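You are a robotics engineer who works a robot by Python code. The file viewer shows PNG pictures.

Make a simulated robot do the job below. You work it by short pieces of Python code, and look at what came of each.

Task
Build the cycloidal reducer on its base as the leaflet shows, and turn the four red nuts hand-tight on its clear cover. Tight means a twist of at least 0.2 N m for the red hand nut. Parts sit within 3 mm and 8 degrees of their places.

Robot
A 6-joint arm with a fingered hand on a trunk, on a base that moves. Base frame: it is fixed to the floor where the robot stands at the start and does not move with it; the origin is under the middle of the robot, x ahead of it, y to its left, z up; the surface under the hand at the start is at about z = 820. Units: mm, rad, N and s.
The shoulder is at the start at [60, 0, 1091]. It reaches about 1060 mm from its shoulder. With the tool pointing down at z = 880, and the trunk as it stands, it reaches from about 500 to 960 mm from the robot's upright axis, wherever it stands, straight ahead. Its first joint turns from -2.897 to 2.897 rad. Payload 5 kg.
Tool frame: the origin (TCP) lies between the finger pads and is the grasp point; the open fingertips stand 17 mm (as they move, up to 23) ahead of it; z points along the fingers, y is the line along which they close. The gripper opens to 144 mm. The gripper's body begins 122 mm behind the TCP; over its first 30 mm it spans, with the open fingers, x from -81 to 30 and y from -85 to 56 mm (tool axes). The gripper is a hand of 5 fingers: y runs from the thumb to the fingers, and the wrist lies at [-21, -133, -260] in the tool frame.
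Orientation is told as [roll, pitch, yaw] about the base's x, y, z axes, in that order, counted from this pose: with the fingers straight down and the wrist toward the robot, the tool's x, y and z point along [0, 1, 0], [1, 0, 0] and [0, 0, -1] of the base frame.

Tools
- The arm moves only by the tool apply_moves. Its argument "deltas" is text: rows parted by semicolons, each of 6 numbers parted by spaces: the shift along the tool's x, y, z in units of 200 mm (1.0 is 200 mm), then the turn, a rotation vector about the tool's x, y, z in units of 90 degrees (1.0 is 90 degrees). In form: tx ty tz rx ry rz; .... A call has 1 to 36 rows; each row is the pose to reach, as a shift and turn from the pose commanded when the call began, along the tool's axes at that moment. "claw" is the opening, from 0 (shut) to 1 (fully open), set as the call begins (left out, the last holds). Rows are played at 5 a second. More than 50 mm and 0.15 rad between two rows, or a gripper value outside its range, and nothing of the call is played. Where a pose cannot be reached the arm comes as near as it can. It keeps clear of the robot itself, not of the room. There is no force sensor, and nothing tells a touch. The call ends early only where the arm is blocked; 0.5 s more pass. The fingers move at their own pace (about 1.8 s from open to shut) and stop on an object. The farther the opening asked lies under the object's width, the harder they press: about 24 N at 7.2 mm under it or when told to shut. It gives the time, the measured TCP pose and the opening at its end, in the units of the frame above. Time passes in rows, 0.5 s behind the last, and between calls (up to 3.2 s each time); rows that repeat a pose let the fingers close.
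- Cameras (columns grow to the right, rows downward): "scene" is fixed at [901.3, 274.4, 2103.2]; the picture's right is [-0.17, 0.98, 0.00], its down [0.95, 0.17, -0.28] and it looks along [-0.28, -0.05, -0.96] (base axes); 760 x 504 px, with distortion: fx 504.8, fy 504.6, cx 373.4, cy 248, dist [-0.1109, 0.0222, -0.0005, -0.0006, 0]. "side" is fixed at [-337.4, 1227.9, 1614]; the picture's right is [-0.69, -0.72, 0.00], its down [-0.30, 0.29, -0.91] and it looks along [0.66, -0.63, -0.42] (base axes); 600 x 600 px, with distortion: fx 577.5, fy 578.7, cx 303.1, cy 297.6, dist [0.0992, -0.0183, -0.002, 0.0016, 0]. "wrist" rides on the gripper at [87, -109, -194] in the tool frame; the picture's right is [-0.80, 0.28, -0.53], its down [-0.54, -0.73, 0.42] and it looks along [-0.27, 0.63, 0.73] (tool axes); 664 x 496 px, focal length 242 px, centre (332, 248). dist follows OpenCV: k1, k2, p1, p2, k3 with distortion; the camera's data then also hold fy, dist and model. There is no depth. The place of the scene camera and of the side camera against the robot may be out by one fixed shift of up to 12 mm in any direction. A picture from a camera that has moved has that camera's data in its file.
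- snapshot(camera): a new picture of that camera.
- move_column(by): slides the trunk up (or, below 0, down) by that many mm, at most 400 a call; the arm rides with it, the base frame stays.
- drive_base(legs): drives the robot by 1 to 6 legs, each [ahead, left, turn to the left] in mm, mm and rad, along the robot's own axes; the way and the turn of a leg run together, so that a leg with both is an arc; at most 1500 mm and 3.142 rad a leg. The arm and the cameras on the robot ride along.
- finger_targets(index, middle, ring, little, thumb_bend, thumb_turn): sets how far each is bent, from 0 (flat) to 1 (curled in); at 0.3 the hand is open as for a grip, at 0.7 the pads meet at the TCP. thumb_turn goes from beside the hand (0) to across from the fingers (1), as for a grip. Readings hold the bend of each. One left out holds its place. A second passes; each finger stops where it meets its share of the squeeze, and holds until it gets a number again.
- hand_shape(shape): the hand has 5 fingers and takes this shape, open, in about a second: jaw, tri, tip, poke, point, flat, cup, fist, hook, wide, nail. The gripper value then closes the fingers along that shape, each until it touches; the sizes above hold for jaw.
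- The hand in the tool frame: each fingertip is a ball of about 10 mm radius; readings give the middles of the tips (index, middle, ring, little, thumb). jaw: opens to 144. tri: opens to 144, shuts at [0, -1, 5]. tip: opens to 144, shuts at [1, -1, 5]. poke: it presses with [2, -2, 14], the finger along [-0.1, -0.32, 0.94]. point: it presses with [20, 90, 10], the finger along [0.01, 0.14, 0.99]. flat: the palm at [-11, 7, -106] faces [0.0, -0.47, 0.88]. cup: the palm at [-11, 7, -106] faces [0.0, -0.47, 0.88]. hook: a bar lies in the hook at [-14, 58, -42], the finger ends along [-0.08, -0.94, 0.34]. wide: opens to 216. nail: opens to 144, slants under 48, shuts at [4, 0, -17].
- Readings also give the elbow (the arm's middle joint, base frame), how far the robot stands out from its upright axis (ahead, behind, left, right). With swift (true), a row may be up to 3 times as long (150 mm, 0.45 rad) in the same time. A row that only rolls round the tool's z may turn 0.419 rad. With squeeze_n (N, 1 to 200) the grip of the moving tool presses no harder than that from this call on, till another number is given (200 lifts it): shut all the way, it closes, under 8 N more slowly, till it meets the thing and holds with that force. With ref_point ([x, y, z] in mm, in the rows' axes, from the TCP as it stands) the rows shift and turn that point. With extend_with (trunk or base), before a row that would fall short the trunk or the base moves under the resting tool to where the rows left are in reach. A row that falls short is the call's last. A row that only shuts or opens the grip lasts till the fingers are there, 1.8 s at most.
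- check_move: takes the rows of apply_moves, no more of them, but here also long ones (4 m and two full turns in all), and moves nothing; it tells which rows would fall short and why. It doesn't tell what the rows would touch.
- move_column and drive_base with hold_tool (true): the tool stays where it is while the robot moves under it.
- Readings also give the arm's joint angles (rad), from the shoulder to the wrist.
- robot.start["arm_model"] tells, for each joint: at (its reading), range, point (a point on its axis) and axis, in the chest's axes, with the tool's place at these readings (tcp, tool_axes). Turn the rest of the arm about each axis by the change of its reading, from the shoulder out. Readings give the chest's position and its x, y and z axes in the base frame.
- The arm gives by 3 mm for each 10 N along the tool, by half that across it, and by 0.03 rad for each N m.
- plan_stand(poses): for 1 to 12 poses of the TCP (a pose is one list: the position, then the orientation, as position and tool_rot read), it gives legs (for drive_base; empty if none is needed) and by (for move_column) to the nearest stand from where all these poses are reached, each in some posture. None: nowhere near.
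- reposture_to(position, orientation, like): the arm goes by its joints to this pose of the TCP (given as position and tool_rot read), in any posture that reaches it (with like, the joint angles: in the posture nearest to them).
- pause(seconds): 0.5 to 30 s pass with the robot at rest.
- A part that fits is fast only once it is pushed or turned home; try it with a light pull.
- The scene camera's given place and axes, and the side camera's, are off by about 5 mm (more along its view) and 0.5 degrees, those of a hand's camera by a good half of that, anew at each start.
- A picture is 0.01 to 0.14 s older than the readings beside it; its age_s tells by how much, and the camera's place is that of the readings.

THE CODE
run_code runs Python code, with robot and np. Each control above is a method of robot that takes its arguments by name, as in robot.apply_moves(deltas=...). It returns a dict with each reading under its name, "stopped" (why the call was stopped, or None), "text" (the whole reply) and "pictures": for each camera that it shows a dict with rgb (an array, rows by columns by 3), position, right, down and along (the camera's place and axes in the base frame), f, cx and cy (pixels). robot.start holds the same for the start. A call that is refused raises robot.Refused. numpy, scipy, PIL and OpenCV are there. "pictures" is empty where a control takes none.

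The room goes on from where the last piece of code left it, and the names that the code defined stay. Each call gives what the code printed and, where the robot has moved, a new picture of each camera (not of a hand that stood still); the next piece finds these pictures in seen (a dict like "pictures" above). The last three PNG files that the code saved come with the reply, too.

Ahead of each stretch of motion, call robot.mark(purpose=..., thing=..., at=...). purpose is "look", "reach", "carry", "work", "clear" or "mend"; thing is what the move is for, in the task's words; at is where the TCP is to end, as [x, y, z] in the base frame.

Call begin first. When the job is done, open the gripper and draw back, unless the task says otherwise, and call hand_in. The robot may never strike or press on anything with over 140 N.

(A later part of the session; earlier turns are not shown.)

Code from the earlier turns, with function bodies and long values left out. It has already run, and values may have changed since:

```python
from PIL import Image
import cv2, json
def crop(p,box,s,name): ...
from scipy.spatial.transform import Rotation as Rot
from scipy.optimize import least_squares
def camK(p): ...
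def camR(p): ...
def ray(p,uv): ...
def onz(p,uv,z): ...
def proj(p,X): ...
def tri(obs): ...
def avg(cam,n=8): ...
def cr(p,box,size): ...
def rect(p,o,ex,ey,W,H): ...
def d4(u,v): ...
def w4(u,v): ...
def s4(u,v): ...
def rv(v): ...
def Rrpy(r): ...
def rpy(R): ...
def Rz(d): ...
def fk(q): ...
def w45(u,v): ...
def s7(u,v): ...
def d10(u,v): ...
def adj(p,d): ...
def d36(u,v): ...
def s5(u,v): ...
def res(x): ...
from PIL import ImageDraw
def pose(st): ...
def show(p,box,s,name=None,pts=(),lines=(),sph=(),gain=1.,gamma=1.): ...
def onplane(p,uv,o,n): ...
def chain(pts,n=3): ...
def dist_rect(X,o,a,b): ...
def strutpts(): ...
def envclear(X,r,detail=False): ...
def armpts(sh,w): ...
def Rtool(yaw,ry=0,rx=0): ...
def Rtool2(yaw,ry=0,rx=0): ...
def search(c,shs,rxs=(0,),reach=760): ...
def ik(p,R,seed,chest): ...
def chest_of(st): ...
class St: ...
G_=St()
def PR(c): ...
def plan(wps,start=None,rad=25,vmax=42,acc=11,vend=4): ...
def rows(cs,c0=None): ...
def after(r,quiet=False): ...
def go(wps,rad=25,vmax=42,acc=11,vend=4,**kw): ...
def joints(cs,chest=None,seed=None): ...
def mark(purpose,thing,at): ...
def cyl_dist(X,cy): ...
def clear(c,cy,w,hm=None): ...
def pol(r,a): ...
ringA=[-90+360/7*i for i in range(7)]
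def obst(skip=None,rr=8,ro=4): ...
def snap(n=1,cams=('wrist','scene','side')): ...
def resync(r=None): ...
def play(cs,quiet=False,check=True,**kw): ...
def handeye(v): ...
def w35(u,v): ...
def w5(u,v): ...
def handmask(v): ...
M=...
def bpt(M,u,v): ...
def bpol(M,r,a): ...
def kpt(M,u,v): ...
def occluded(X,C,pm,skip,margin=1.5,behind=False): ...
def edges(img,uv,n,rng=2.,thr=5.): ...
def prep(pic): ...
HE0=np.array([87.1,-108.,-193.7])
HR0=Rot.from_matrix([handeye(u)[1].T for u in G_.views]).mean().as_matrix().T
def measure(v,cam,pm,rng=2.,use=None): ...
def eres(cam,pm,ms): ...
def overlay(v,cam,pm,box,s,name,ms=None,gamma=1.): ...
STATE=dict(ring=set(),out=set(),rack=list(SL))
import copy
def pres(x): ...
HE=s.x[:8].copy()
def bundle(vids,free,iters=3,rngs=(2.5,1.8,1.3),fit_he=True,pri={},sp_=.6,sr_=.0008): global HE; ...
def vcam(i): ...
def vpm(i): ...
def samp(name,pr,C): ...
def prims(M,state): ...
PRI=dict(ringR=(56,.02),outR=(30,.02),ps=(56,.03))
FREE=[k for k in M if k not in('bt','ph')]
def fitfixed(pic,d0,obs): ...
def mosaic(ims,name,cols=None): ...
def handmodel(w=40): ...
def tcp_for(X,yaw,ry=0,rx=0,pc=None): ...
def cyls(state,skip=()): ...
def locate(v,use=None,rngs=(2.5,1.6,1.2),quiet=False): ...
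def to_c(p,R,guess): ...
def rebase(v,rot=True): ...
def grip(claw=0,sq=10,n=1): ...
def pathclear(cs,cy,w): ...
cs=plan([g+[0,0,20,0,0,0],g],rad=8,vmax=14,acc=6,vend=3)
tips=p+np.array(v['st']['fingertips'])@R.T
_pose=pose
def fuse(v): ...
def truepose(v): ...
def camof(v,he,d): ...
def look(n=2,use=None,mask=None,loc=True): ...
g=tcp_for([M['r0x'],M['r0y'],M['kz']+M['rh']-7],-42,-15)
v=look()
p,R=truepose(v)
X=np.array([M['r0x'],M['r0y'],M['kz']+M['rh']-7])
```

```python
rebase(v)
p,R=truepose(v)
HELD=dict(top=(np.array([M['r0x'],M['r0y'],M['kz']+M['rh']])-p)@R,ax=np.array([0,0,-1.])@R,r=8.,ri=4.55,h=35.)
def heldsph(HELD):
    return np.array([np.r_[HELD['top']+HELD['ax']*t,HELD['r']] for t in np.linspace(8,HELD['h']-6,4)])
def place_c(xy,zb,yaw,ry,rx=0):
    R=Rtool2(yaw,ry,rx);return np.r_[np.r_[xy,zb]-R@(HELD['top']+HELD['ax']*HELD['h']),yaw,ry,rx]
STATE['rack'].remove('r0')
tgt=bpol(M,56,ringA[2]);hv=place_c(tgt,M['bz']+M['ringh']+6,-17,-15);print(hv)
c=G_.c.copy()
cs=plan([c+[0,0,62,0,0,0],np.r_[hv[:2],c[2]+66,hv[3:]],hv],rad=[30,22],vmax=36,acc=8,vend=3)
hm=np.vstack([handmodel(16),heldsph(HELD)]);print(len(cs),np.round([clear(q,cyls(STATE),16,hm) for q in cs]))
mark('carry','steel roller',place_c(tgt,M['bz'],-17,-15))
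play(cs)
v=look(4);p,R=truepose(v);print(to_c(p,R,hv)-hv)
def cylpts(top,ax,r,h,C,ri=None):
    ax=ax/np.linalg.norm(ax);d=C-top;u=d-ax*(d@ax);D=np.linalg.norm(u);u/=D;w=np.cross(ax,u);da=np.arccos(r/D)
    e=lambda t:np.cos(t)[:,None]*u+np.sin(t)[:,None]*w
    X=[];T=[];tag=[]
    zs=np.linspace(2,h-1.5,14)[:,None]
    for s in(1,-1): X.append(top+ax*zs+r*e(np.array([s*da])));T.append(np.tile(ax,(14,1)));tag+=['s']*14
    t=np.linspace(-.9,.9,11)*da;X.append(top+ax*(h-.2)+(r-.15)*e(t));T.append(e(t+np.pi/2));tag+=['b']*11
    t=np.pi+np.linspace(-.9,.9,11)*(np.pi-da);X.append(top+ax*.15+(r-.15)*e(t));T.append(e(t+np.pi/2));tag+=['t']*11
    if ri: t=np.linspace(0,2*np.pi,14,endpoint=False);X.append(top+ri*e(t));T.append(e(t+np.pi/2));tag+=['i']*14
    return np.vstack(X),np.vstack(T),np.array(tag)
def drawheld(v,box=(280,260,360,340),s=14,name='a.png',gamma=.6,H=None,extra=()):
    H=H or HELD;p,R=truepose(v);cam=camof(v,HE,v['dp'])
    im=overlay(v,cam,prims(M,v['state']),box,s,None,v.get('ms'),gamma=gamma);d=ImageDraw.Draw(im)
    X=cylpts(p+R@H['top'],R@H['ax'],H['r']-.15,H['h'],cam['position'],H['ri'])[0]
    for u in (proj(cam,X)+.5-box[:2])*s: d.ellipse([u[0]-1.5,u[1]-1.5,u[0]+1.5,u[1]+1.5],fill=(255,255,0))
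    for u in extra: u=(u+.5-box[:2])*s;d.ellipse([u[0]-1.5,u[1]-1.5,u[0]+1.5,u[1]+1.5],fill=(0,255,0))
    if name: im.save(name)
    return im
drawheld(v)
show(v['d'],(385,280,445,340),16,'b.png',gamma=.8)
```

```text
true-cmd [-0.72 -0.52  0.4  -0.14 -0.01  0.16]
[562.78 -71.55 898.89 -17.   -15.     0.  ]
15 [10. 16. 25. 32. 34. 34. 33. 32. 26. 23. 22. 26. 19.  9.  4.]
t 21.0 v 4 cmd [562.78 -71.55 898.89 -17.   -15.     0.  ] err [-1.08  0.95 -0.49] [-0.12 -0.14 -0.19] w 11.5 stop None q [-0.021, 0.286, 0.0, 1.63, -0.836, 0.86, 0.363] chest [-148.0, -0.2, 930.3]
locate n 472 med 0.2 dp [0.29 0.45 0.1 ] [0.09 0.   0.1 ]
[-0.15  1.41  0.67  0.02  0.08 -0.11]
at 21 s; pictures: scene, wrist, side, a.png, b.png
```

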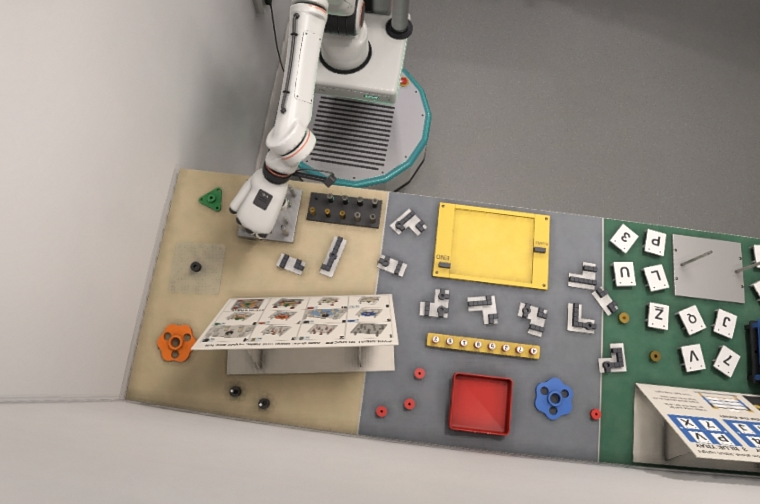

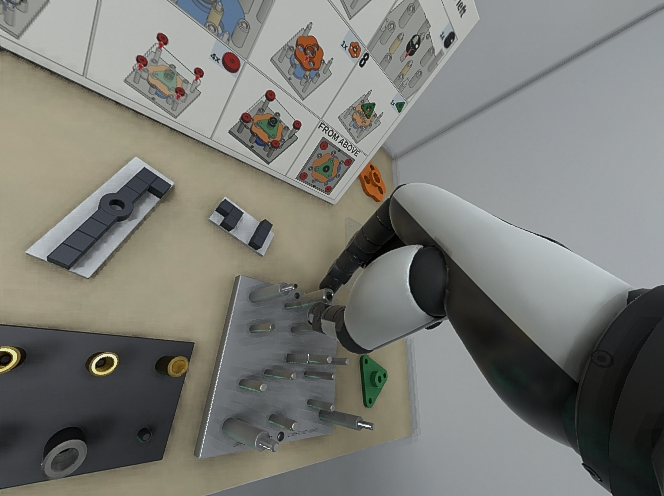

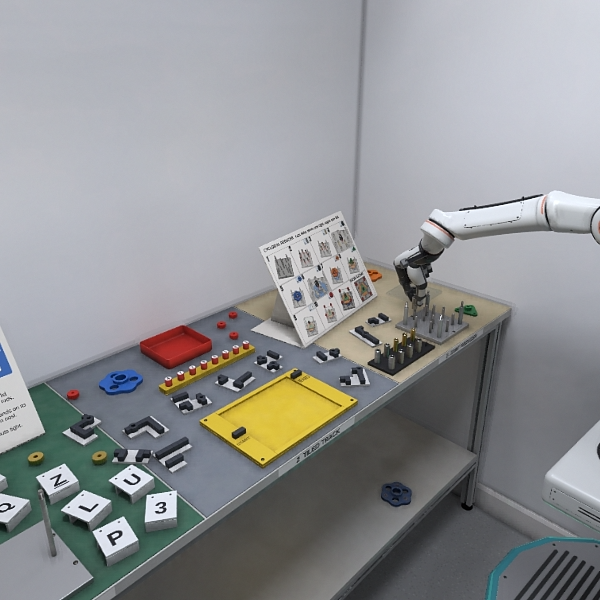

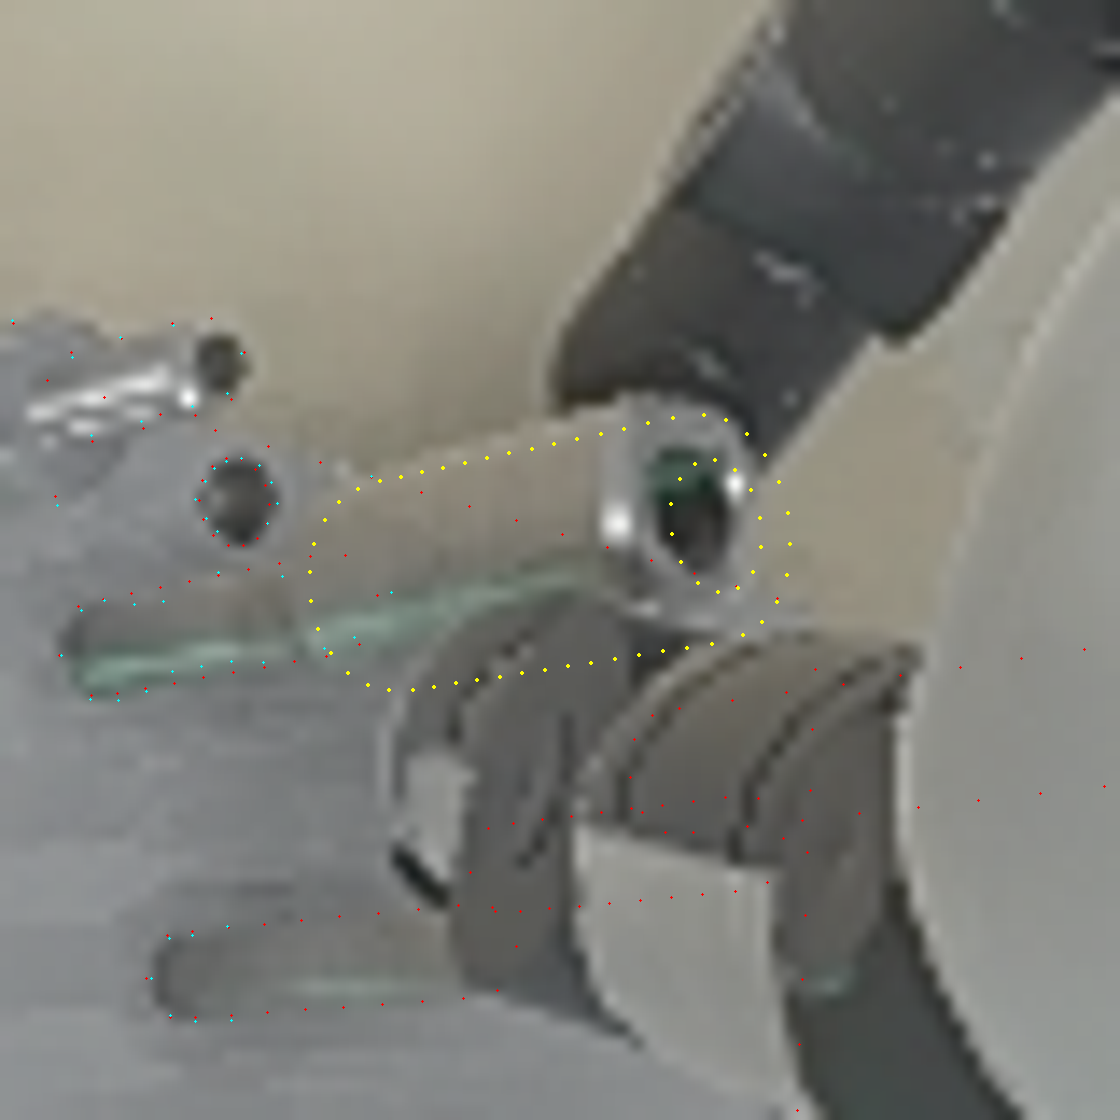

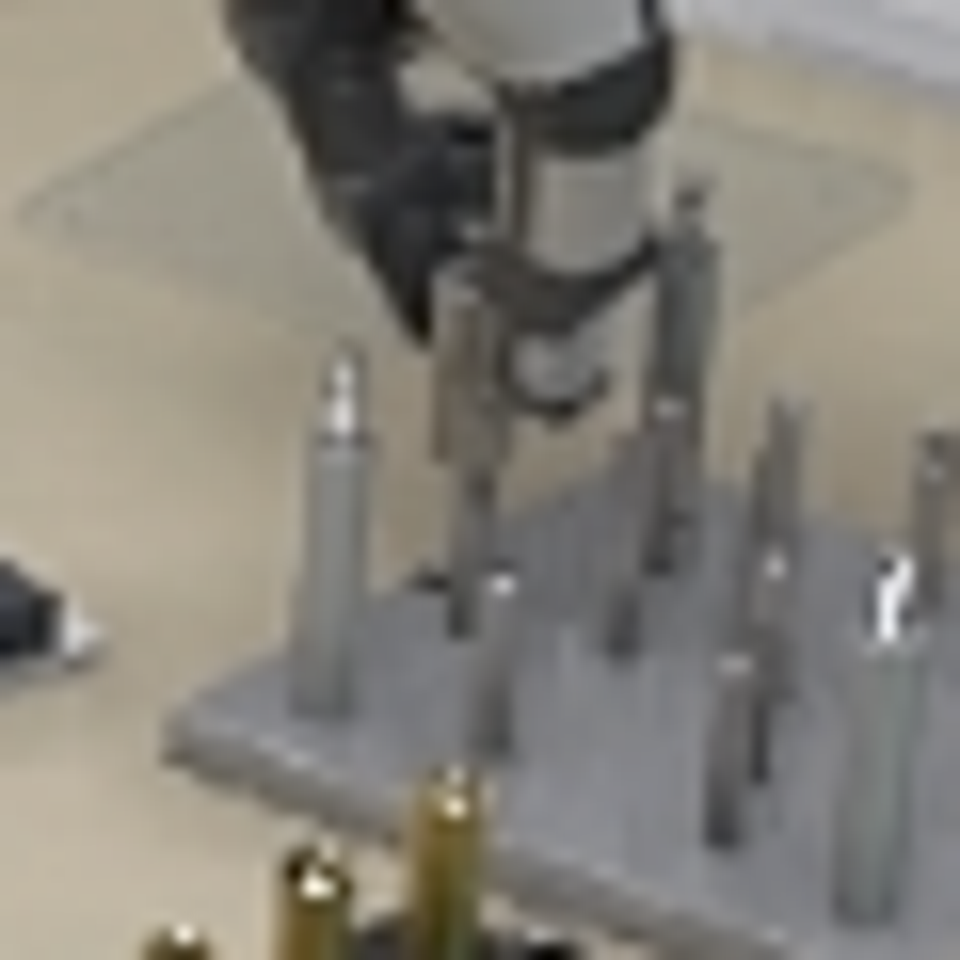

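```python
HELDPOLY=[(298,290),(335,284),(340,310),(300,314)]
v=G_.views[5];v['mask']=[HELDPOLY]
def avgf(cam,n):
    ps=[robot.snapshot(camera=cam)['pictures'][cam] for i in range(n)];return np.mean([q['rgb'].astype(float) for q in ps],0)
v['w']['rgb']=np.clip(avgf('wrist',12)+.5,0,255).astype(np.uint8);v['w'].pop('sp',None)
MS=bundle([0,1,2,3,4,5],FREE,iters=3,rngs=(2,1.5,1.3),pri=PRI,sp_=.5)
def enh(pic,box,s,lo=5,hi=99):
    a=pic['rgb'][box[1]:box[3],box[0]:box[2]].astype(float);l,h=np.percentile(a,[lo,hi])
    b=np.clip((a-l)/(h-l),0,1)*255;return Image.fromarray(b.astype(np.uint8)).resize(((box[2]-box[0])*s,(box[3]-box[1])*s),Image.BICUBIC)
enh(v['w'],(280,278,345,320),22,20,99).save('a.png')
overlay(v,vcam(5),vpm(5),(180,260,390,470),6,'b.png',MS[5],gamma=.8)
```

```text
n [895, 738, 465, 490, 519, 464] med px [0.13, 0.1, 0.14, 0.18, 0.14, 0.16]
bx=508.41(0.60) by=-86.00(0.55) ba=2.85(0.11) bz=828.65(1.12) bh=75.67(0.07) ringR=56.00(0.02) ringr=3.84(0.04) ringh=32.03(0.33) outR=30.00(0.02) outr=3.35(0.07) outh=38.51(0.49) ps=56.00(0.03) pr=5.84(0.05) sr=2.88(0.07) sh=70.50(0.30) scr=69.97(0.15) scrr=3.82(0.10) kx=465.55(0.59) ky=110.02(0.57) ka=2.95(0.11) kz=825.75(1.12) khx=39.48(0.06) khy=97.40(0.12) rr=7.85(0.02) rh=35.00(0.17) ri=4.62(0.02) br=6.34(0.03) bhh=34.69(0.17) bi=3.92(0.04) r0x=447.48(0.58) r0y=28.93(0.59) r1x=445.53(0.58) r1y=68.92(0.58) r2x=443.48(0.59) r2y=108.66(0.59) r3x=441.59(0.61) r3y=148.60(0.59) r4x=439.53(0.64) r4y=188.46(0.60) r5x=485.43(0.60) r5y=150.77(0.56) r6x=483.46(0.63) r6y=190.63(0.56) b0x=491.62(0.57) b0y=31.31(0.56) b1x=489.64(0.57) b1y=71.17(0.55) b2x=487.54(0.58) b2y=110.93(0.55) kt=9.23(0.39)
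HE [ 1.4  -4.58 -2.85] [0.11 0.1  0.04] [0.13 0.08] sd [0.71 0.6  1.1 ] [0.06 0.05 0.1 ]
0 [-0.3  -0.11 -0.53] [-0.01  0.02 -0.03]
1 [-0.18 -0.34 -0.42] [-0.01  0.02 -0.04]
2 [-0.44 -0.07  0.38] [0.02 0.   0.  ]
3 [-0.02  0.22  0.1 ] [-0.02 -0.01  0.01]
4 [0.88 0.07 0.18] [-0.01 -0.01  0.01]
5 [0.06 0.22 0.28] [0.03 0.01 0.05]
at 21 s; pictures: a.png, b.png
```

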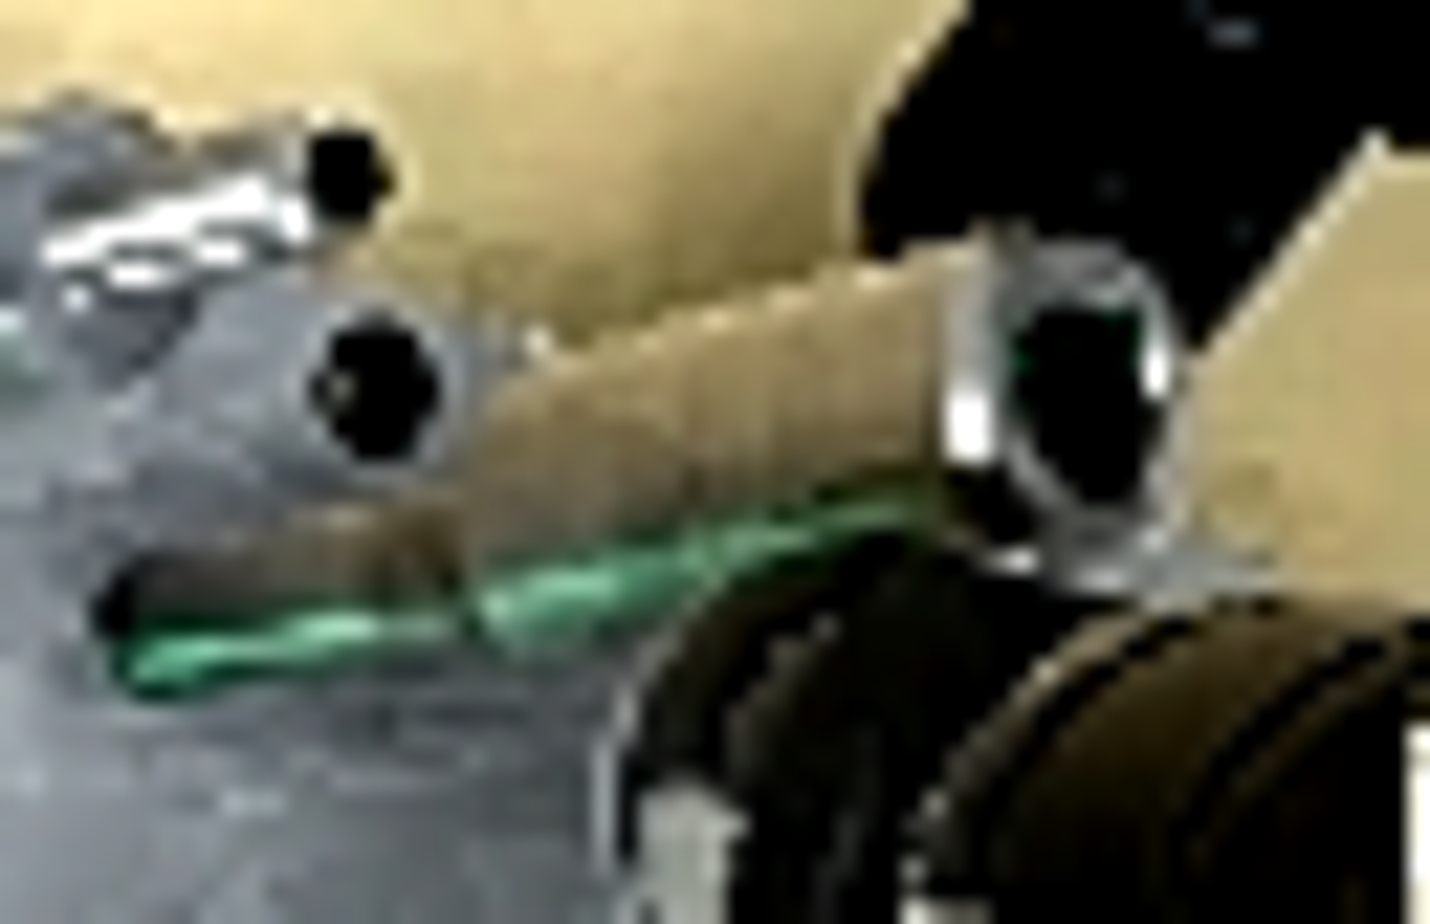

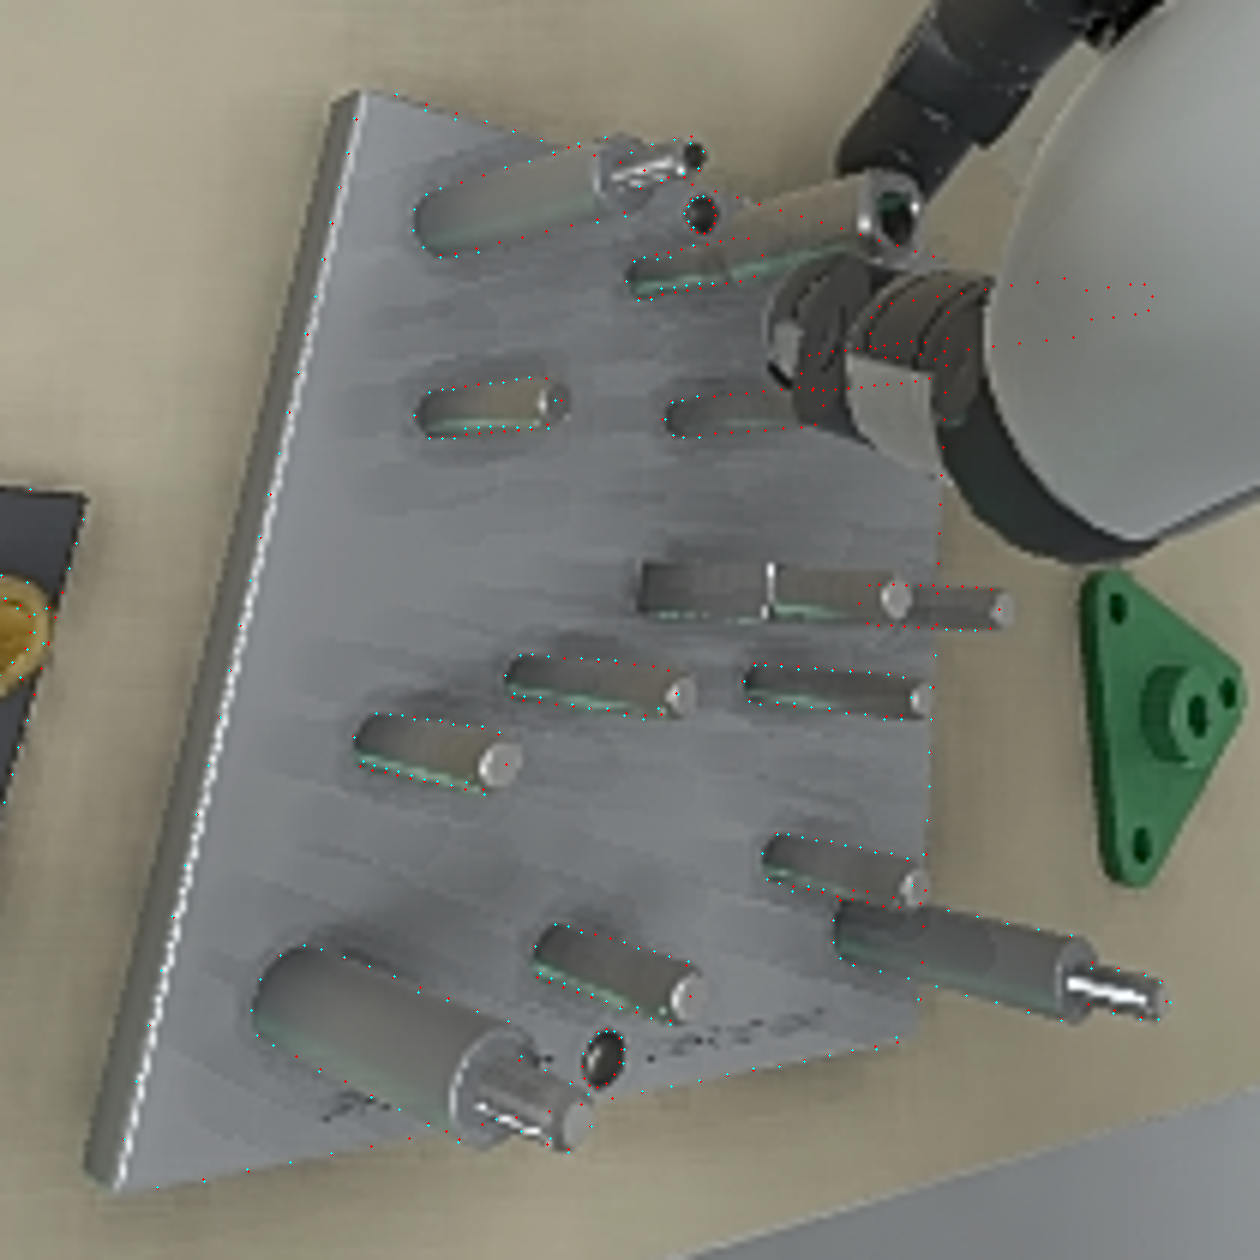

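```python
import inspect
M['ringh']=35.5;M['outh']=42.5
def bundle(vids,free,iters=3,rngs=(2.5,1.8,1.3),fit_he=True,pri={},sp_=.5,sr_=.0008,verbose=True):
    global HE
    free=list(free);nf=len(free)
    for it in range(iters):
        MS={i:measure(G_.views[i],camof(G_.views[i],HE,G_.views[i]['dp']),prims(M,G_.views[i]['state']),rngs[min(it,len(rngs)-1)]) for i in vids}
        for gn in range(2):
            x0=np.r_[[M[k] for k in free],HE]
            def rview(i,x,dp,pm=None):
                v=G_.views[i]
                if pm is None: m=dict(M);m.update(zip(free,x[:nf]));pm=prims(m,v['state'])
                return eres(camof(v,x[nf:],dp),pm,MS[i])/.3
            N=len(x0)+6*len(vids);H=np.zeros((N,N));g=np.zeros(N);tot=[]
            eps=np.r_[np.full(nf,1e-3),[1e-3]*3,[1e-5]*3,1e-3,1e-3];ed=np.r_[[1e-3]*3,[1e-5]*3]
            for a,i in enumerate(vids):
                dp=G_.views[i]['dp'];pm0=prims(M,G_.views[i]['state']);r=rview(i,x0,dp,pm0);tot.append(r)
                J=[(rview(i,x0+eps[j]*np.eye(len(x0))[j],dp,None if j<nf else pm0)-r)/eps[j] for j in range(len(x0))]+[(rview(i,x0,dp+ed[j]*np.eye(6)[j],pm0)-r)/ed[j] for j in range(6)]
                J=np.array(J).T;w=.35/(1+(r/1.2)**2);ix=np.r_[np.arange(len(x0)),len(x0)+6*a+np.arange(6)]
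                H[np.ix_(ix,ix)]+=J.T@(J*w[:,None]);g[ix]+=J.T@(w*r)
                s=np.r_[[sp_]*3,[sr_]*3];jx=ix[-6:];H[jx,jx]+=1/s**2;g[jx]+=dp/s**2
            s=np.r_[[3.5]*3,[.004]*3,.3,.3] if fit_he else np.full(8,1e-7);jx=np.arange(nf,nf+8);H[jx,jx]+=1/s**2;g[jx]+=(HE/s**2 if fit_he else 0)
            for j,k in enumerate(free):
                H[j,j]+=1/25.
                if k in pri: H[j,j]+=1/pri[k][1]**2;g[j]+=(M[k]-pri[k][0])/pri[k][1]**2
            dx=-np.linalg.solve(H,g)
            for j,k in enumerate(free): M[k]+=dx[j]
            HE=HE+dx[nf:nf+8]
            for a,i in enumerate(vids): G_.views[i]['dp']=G_.views[i]['dp']+dx[len(x0)+6*a:len(x0)+6*a+6]
    sd=np.sqrt(np.diag(np.linalg.inv(H)))
    print('med px',[round(float(np.median(np.abs(r))*.3),2) for r in tot])
    if verbose: print(' '.join('%s=%.2f(%.2f)'%(k,M[k],sd[j]) for j,k in enumerate(free)))
    print('HE',HE[:3],np.degrees(HE[3:6]),HE[6:],'sd',sd[nf:nf+3],np.degrees(sd[nf+3:nf+6]))
    if verbose:
        for i in vids: print(i,G_.views[i]['dp'][:3],np.degrees(G_.views[i]['dp'][3:]))
    for i in vids: G_.views[i]['ms']=MS[i]
    return MS
PRI['bz']=(828.,1.5);PRI['kt']=(5,.1)
MS=bundle([0,1,2,3,4,5],FREE,iters=3,rngs=(2,1.5,1.3),pri=PRI)
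THUMB=np.array([(306,340),(306,312),(309,307),(315,302.5),(321,300.5),(326,303.5),(335,304),(345,303),(350,340)])
def toolcam():
    A=HR0@rv(HE[3:6]).T;return dict(position=HE0+HE[:3],right=A[0],down=A[1],along=A[2],f=242.3,cx=331.5+HE[6],cy=247.5+HE[7])
from matplotlib.path import Path as MP
```

```text
med px [0.13, 0.12, 0.15, 0.19, 0.16, 0.18]
bx=507.30(0.71) by=-86.14(0.68) ba=2.83(0.13) bz=828.60(1.11) bh=75.67(0.07) ringR=56.00(0.02) ringr=3.84(0.04) ringh=35.17(0.33) outR=30.00(0.02) outr=3.36(0.07) outh=40.98(0.67) ps=56.01(0.03) pr=5.84(0.05) sr=2.89(0.07) sh=70.61(0.30) scr=69.99(0.15) scrr=3.81(0.10) kx=464.45(0.74) ky=109.91(0.72) ka=2.86(0.13) kz=824.23(1.12) khx=39.93(0.06) khy=98.02(0.12) rr=7.86(0.02) rh=36.43(0.15) ri=4.64(0.02) br=6.30(0.03) bhh=36.11(0.15) bi=3.94(0.04) r0x=446.42(0.72) r0y=28.87(0.76) r1x=444.42(0.73) r1y=68.90(0.75) r2x=442.38(0.75) r2y=108.67(0.76) r3x=440.48(0.78) r3y=148.62(0.76) r4x=438.47(0.82) r4y=188.81(0.76) r5x=484.51(0.77) r5y=150.95(0.71) r6x=482.58(0.81) r6y=190.97(0.71) b0x=490.61(0.70) b0y=31.24(0.70) b1x=488.68(0.72) b1y=71.15(0.70) b2x=486.59(0.74) b2y=110.99(0.70) kt=5.12(0.10)
HE [ 1.02 -5.43 -3.3 ] [0.18 0.13 0.07] [0.15 0.03] sd [0.92 0.73 1.13] [0.06 0.05 0.12]
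0 [-0.13  0.07 -0.61] [-0.02  0.   -0.01]
1 [-0.15 -0.1  -0.53] [-0.02  0.01 -0.03]
2 [-0.5  -0.14  0.53] [0.02 0.01 0.  ]
3 [-0.16  0.13  0.14] [-0.02 -0.01 -0.01]
4 [ 0.74 -0.02  0.26] [-0. -0.  0.]
5 [0.2  0.06 0.15] [ 0.03 -0.    0.06]
Traceback (most recent call last):
  File "code31", line 44, in <module>
    from matplotlib.path import Path as MP
ModuleNotFoundError: No module named 'matplotlib'
at 21 s; pictures: none, as the robot has not moved
```

```python
def inpoly(poly,uv): return np.array([cv2.pointPolygonTest(np.array(poly,np.float32),(float(a),float(b)),False)>=0 for a,b in uv])
def fitheld(v,H0,init=None,tags='sbti',rngs=(2.5,1.8,1.2,1.),hide=None,sig=(1.2,2.,1.5,5,5),thr=2.5,quiet=False):
    cam=toolcam();img=prep(v['w']);C=cam['position'];hide=[THUMB] if hide is None else hide
    ax0=H0['ax'];e1=np.cross([0,1.,0],ax0);e1/=np.linalg.norm(e1);e2=np.cross(ax0,e1);g0=H0['top']+ax0*7
    def mk(x):
        ax=ax0+e1*np.radians(x[3])+e2*np.radians(x[4]);ax/=np.linalg.norm(ax)
        return g0+x[0]*e1+x[1]*e2+x[2]*ax0-ax*7,ax
    P_=lambda x:cylpts(*mk(x),H0['r']-.15,H0['h'],C,H0['ri'])
    x=np.zeros(5) if init is None else np.array(init,float)
    for rng in rngs:
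        X,T,tag=P_(x);uv=proj(cam,X);t=proj(cam,X+.2*T)-uv;t/=np.linalg.norm(t,axis=1,keepdims=True);n=np.c_[-t[:,1],t[:,0]]
        ok=np.isin(tag,list(tags))
        for pl in hide: ok&=~inpoly(pl,uv)
        e,g,good=edges(img,uv,n,rng,thr);ok&=good;w=np.minimum(g/8,1)[ok]
        def f(x):
            r=((proj(cam,P_(x)[0][ok])-e[ok])*n[ok]).sum(1)*w/.3
            return np.r_[np.sign(r)*np.sqrt(.6*1.44*np.log1p((r/1.2)**2)),x/np.array(sig)]
        s=least_squares(f,x);x=s.x
    top,ax=mk(x);cov=np.linalg.inv(s.jac.T@s.jac);Jb=np.array([(sum(a*b for a,b in zip(mk(x+1e-3*np.eye(5)[j]),(1,H0['h'])))-top-ax*H0['h'])/1e-3 for j in range(5)]).T
    if not quiet: print('held x',x,'n',{t:int((tag[ok]==t).sum()) for t in 'sbti'},'grasp pt',top+7*ax,'bottom sd',np.sqrt(np.diag(Jb@cov@Jb.T)))
    H=dict(H0);H.update(top=top,ax=ax,e=e[ok]);return H
p,R=truepose(G_.views[4]);M_r0=np.array([M['r0x'],M['r0y'],M['kz']+36.2])
H0=dict(top=(M_r0-p)@R,ax=np.array([0,0,-1.])@R,r=8.,ri=4.6,h=36.2);print(H0['top']+7*H0['ax'])
v=G_.views[5]
H1=fitheld(v,H0,init=[1,1,1,0,0]);H4=fitheld(G_.views[4],H0,init=[1,1,1,0,0],hide=[THUMB,[(290,295),(306,295),(306,320),(290,320)]])
p,R=truepose(v);tgt=bpol(M,56,ringA[2])
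for H in(H0,H1,H4): print('bottom-pin',p+R@(H['top']+H['ax']*H['h'])-np.r_[tgt,M['bz']+M['ringh']],'axis',R@H['ax'])
mosaic([drawheld(v,(290,275,345,320),14,None,H=H1,extra=H1['e']),drawheld(G_.views[4],(290,275,345,320),14,None,H=H4,extra=H4['e'])],'a.png')
```

```text
[ 1.47 -1.33  4.6 ]
held x [ 1.32  0.76  1.42 -1.34  0.31] n {'s': 15, 'b': 9, 't': 10, 'i': 14} grasp pt [ 3.11 -0.57  5.63] bottom sd [0.42 0.56 1.04]
held x [ 0.81 -0.17  1.34 -6.61  3.26] n {'s': 12, 'b': 1, 't': 9, 'i': 12} grasp pt [ 2.6  -1.49  5.68] bottom sd [0.79 0.86 1.1 ]
bottom-pin [0.29 1.03 1.81] axis [ 0.01 -0.   -1.  ]
bottom-pin [1.36 1.37 0.4 ] axis [ 0.   -0.03 -1.  ]
bottom-pin [ 0.97 -1.82  0.72] axis [ 0.03 -0.13 -0.99]
at 21 s; pictures: a.png
```

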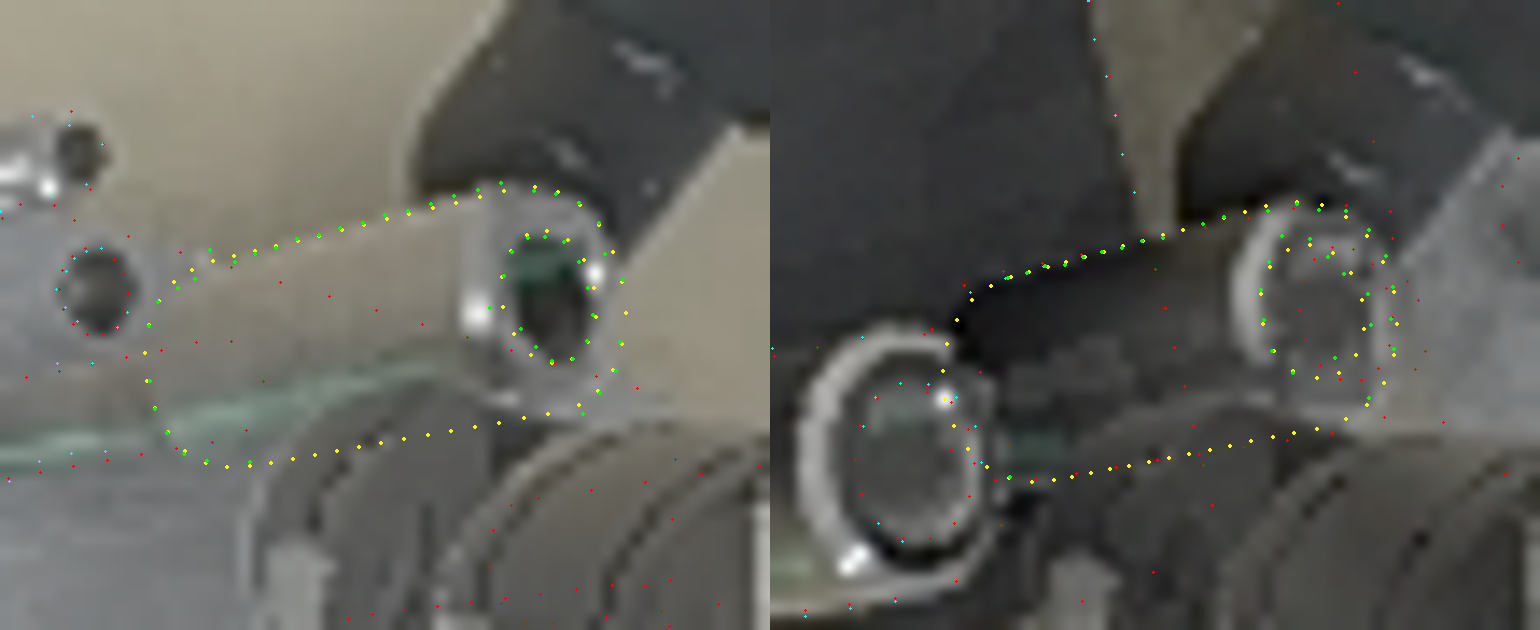

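```python
HELD=H1;v=G_.views[5];rebase(v,rot=False)
p,R=truepose(v);d=np.r_[tgt,M['bz']+M['ringh']]-(p+R@(HELD['top']+HELD['ax']*HELD['h']));print(d)
c=G_.c.copy();c[:2]+=d[:2]*[1,.85]
play([c+[0,0,.8,0,0,0],c+[0,0,0,0,0,0],c+[0,0,-2,0,0,0],c+[0,0,-4.5,0,0,0],c+[0,0,-7.5,0,0,0]])
v=look(6,mask=[HELDPOLY]);H2=fitheld(v,HELD,tags='sbti');p,R=truepose(v);print('true-cmd',p-G_.c[:3])
for H in(HELD,H2): print('bottom-pin',p+R@(H['top']+H['ax']*H['h'])-np.r_[tgt,M['bz']+M['ringh']],'axis',R@H['ax'])
mosaic([drawheld(v,(290,275,345,320),14,None,H=HELD),show(v['d'],(398,288,437,327),16,gamma=.8)],'a.png')
```

```text
true-cmd [-0.24  1.02  0.72 -0.03  0.03 -0.13]
[-1.36 -1.37 -0.4 ]
t 22.5 v 5 cmd [561.18 -71.7  892.11 -17.   -15.     0.  ] err [ 0.52 -1.2   0.49] [-0.12 -0.14 -0.19] w 5.2 stop None q [-0.019, 0.288, 0.0, 1.646, -0.841, 0.841, 0.382] chest [-148.0, -0.1, 930.3]
locate n 438 med 0.19 dp [0.11 1.18 0.06] [ 0.04 -0.02  0.05]
held x [-0.04  1.25 -0.52 -0.61  1.6 ] n {'s': 12, 'b': 9, 't': 4, 'i': 7} grasp pt [2.95 0.68 5.12] bottom sd [0.47 0.66 1.11]
true-cmd [ 0.56 -0.02  0.08]
bottom-pin [ 0.59  0.18 -7.03] axis [ 0.   -0.03 -1.  ]
bottom-pin [ 2.46 -0.74 -6.46] axis [ 0.03 -0.04 -1.  ]
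at 23 s; pictures: scene, wrist, side, a.png
```

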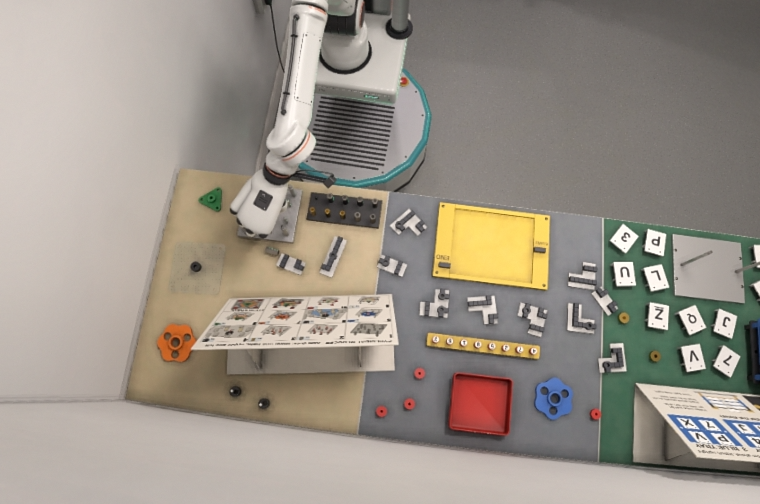

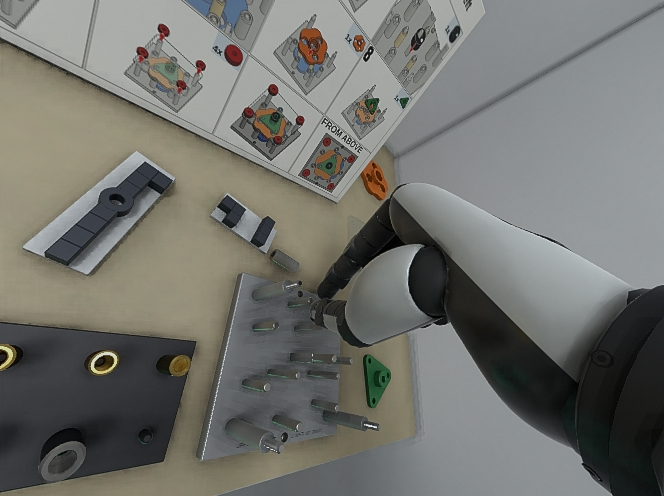

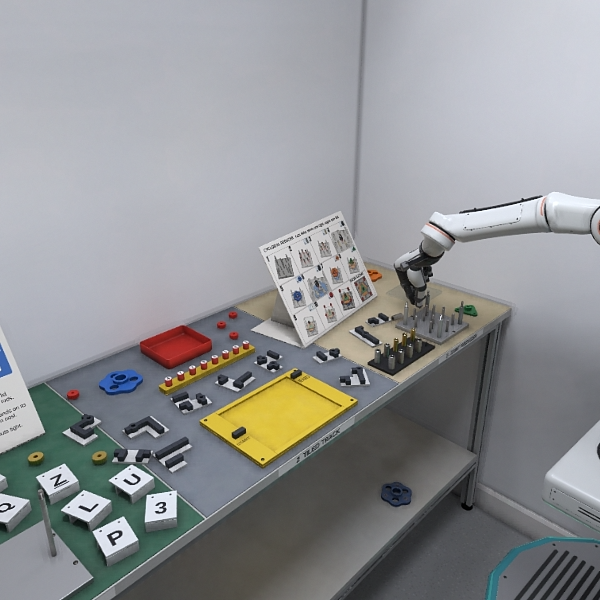

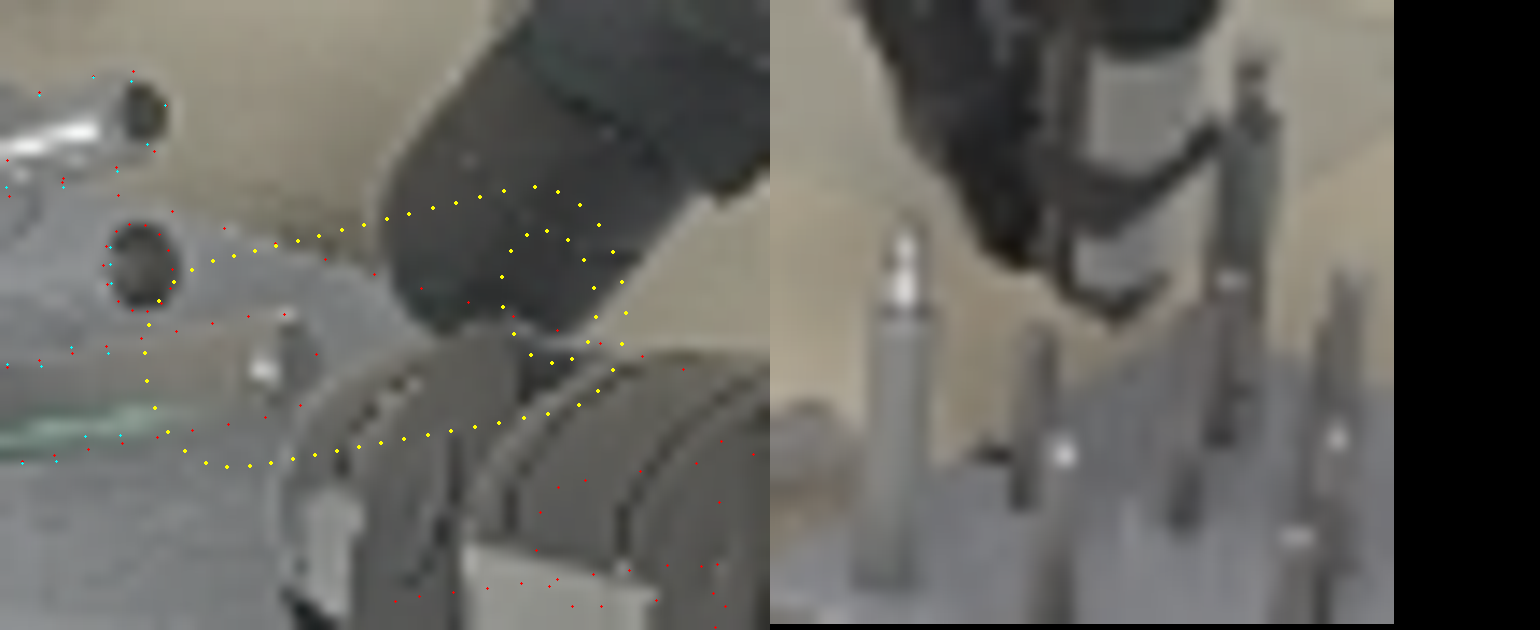

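```python
print(G_.st['fingertips'],G_.st['width'])
v=G_.views[6]
show(v['w'],(255,235,315,285),16,'b.png')
rebase(v,rot=False);c=G_.c.copy()
mark('reach','steel roller',[444,69,858])
cs=plan([c+[0,0,45,0,0,0],[452,62,935,0,0,0],[446,68,918,2,0,0]],rad=[25,15]);print(np.round([clear(q,cyls(STATE),5) for q in cs]))
play(cs)
print(G_.st['fingertips'],G_.st['width'])
r=robot.hand_shape(shape='tri');after(r);print(r['fingertips'],r['bend'])
v=look(2,mask=[[(255,235),(420,170),(420,300),(300,300)]])
show(v['d'],(370,230,500,360),9,'a.png',gamma=.7)
```

```text
[[3.2, 8.1, 5.2], [-11.9, -5.5, -77.7], [-35.1, -9.3, -87.0], [-51.1, -10.1, -94.7], [1.5, -12.9, 3.3]] 5.2
true-cmd [ 0.56 -0.02  0.08 -0.01  0.04 -0.18]
[21. 31. 35. 36. 28. 29. 48. 58. 60. 58. 49. 42.]
t 25.5 v 6 cmd [446.  68. 918.   2.   0.   0.] err [-1.7  0.2  0.1] [-0.38 -0.47  0.18] w 0.2 stop None q [-0.101, -0.099, 0.0, 2.033, -0.246, 0.646, -0.051] chest [-148.5, -0.0, 930.3]
[[2.4, 6.8, 5.6], [-11.9, -3.4, -83.4], [-34.9, -6.6, -93.5], [-52.4, -7.3, -99.7], [0.4, -9.3, 4.1]] 0.2
t 26.4 v 6 cmd [446.  68. 918.   2.   0.   0.] err [-1.3  0.   0.1] [-0.27 -0.47  0.12] w 134.2 stop None q [-0.099, -0.098, 0.0, 2.032, -0.243, 0.648, -0.054] chest [-148.5, -0.0, 930.3]
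[[11.1, 75.0, 7.1], [-12.9, 75.8, 6.5], [-34.9, -9.1, -79.6], [-51.1, -10.5, -92.6], [0.3, -76.9, 3.8]] [0.32, 0.33, 0.96, 0.99, 0.33, 0.98]
locate n 382 med 0.16 dp [-0.24 -0.23  0.41] [ 0.06 -0.01  0.02]
at 28 s; pictures: scene, wrist, side, b.png, a.png
```

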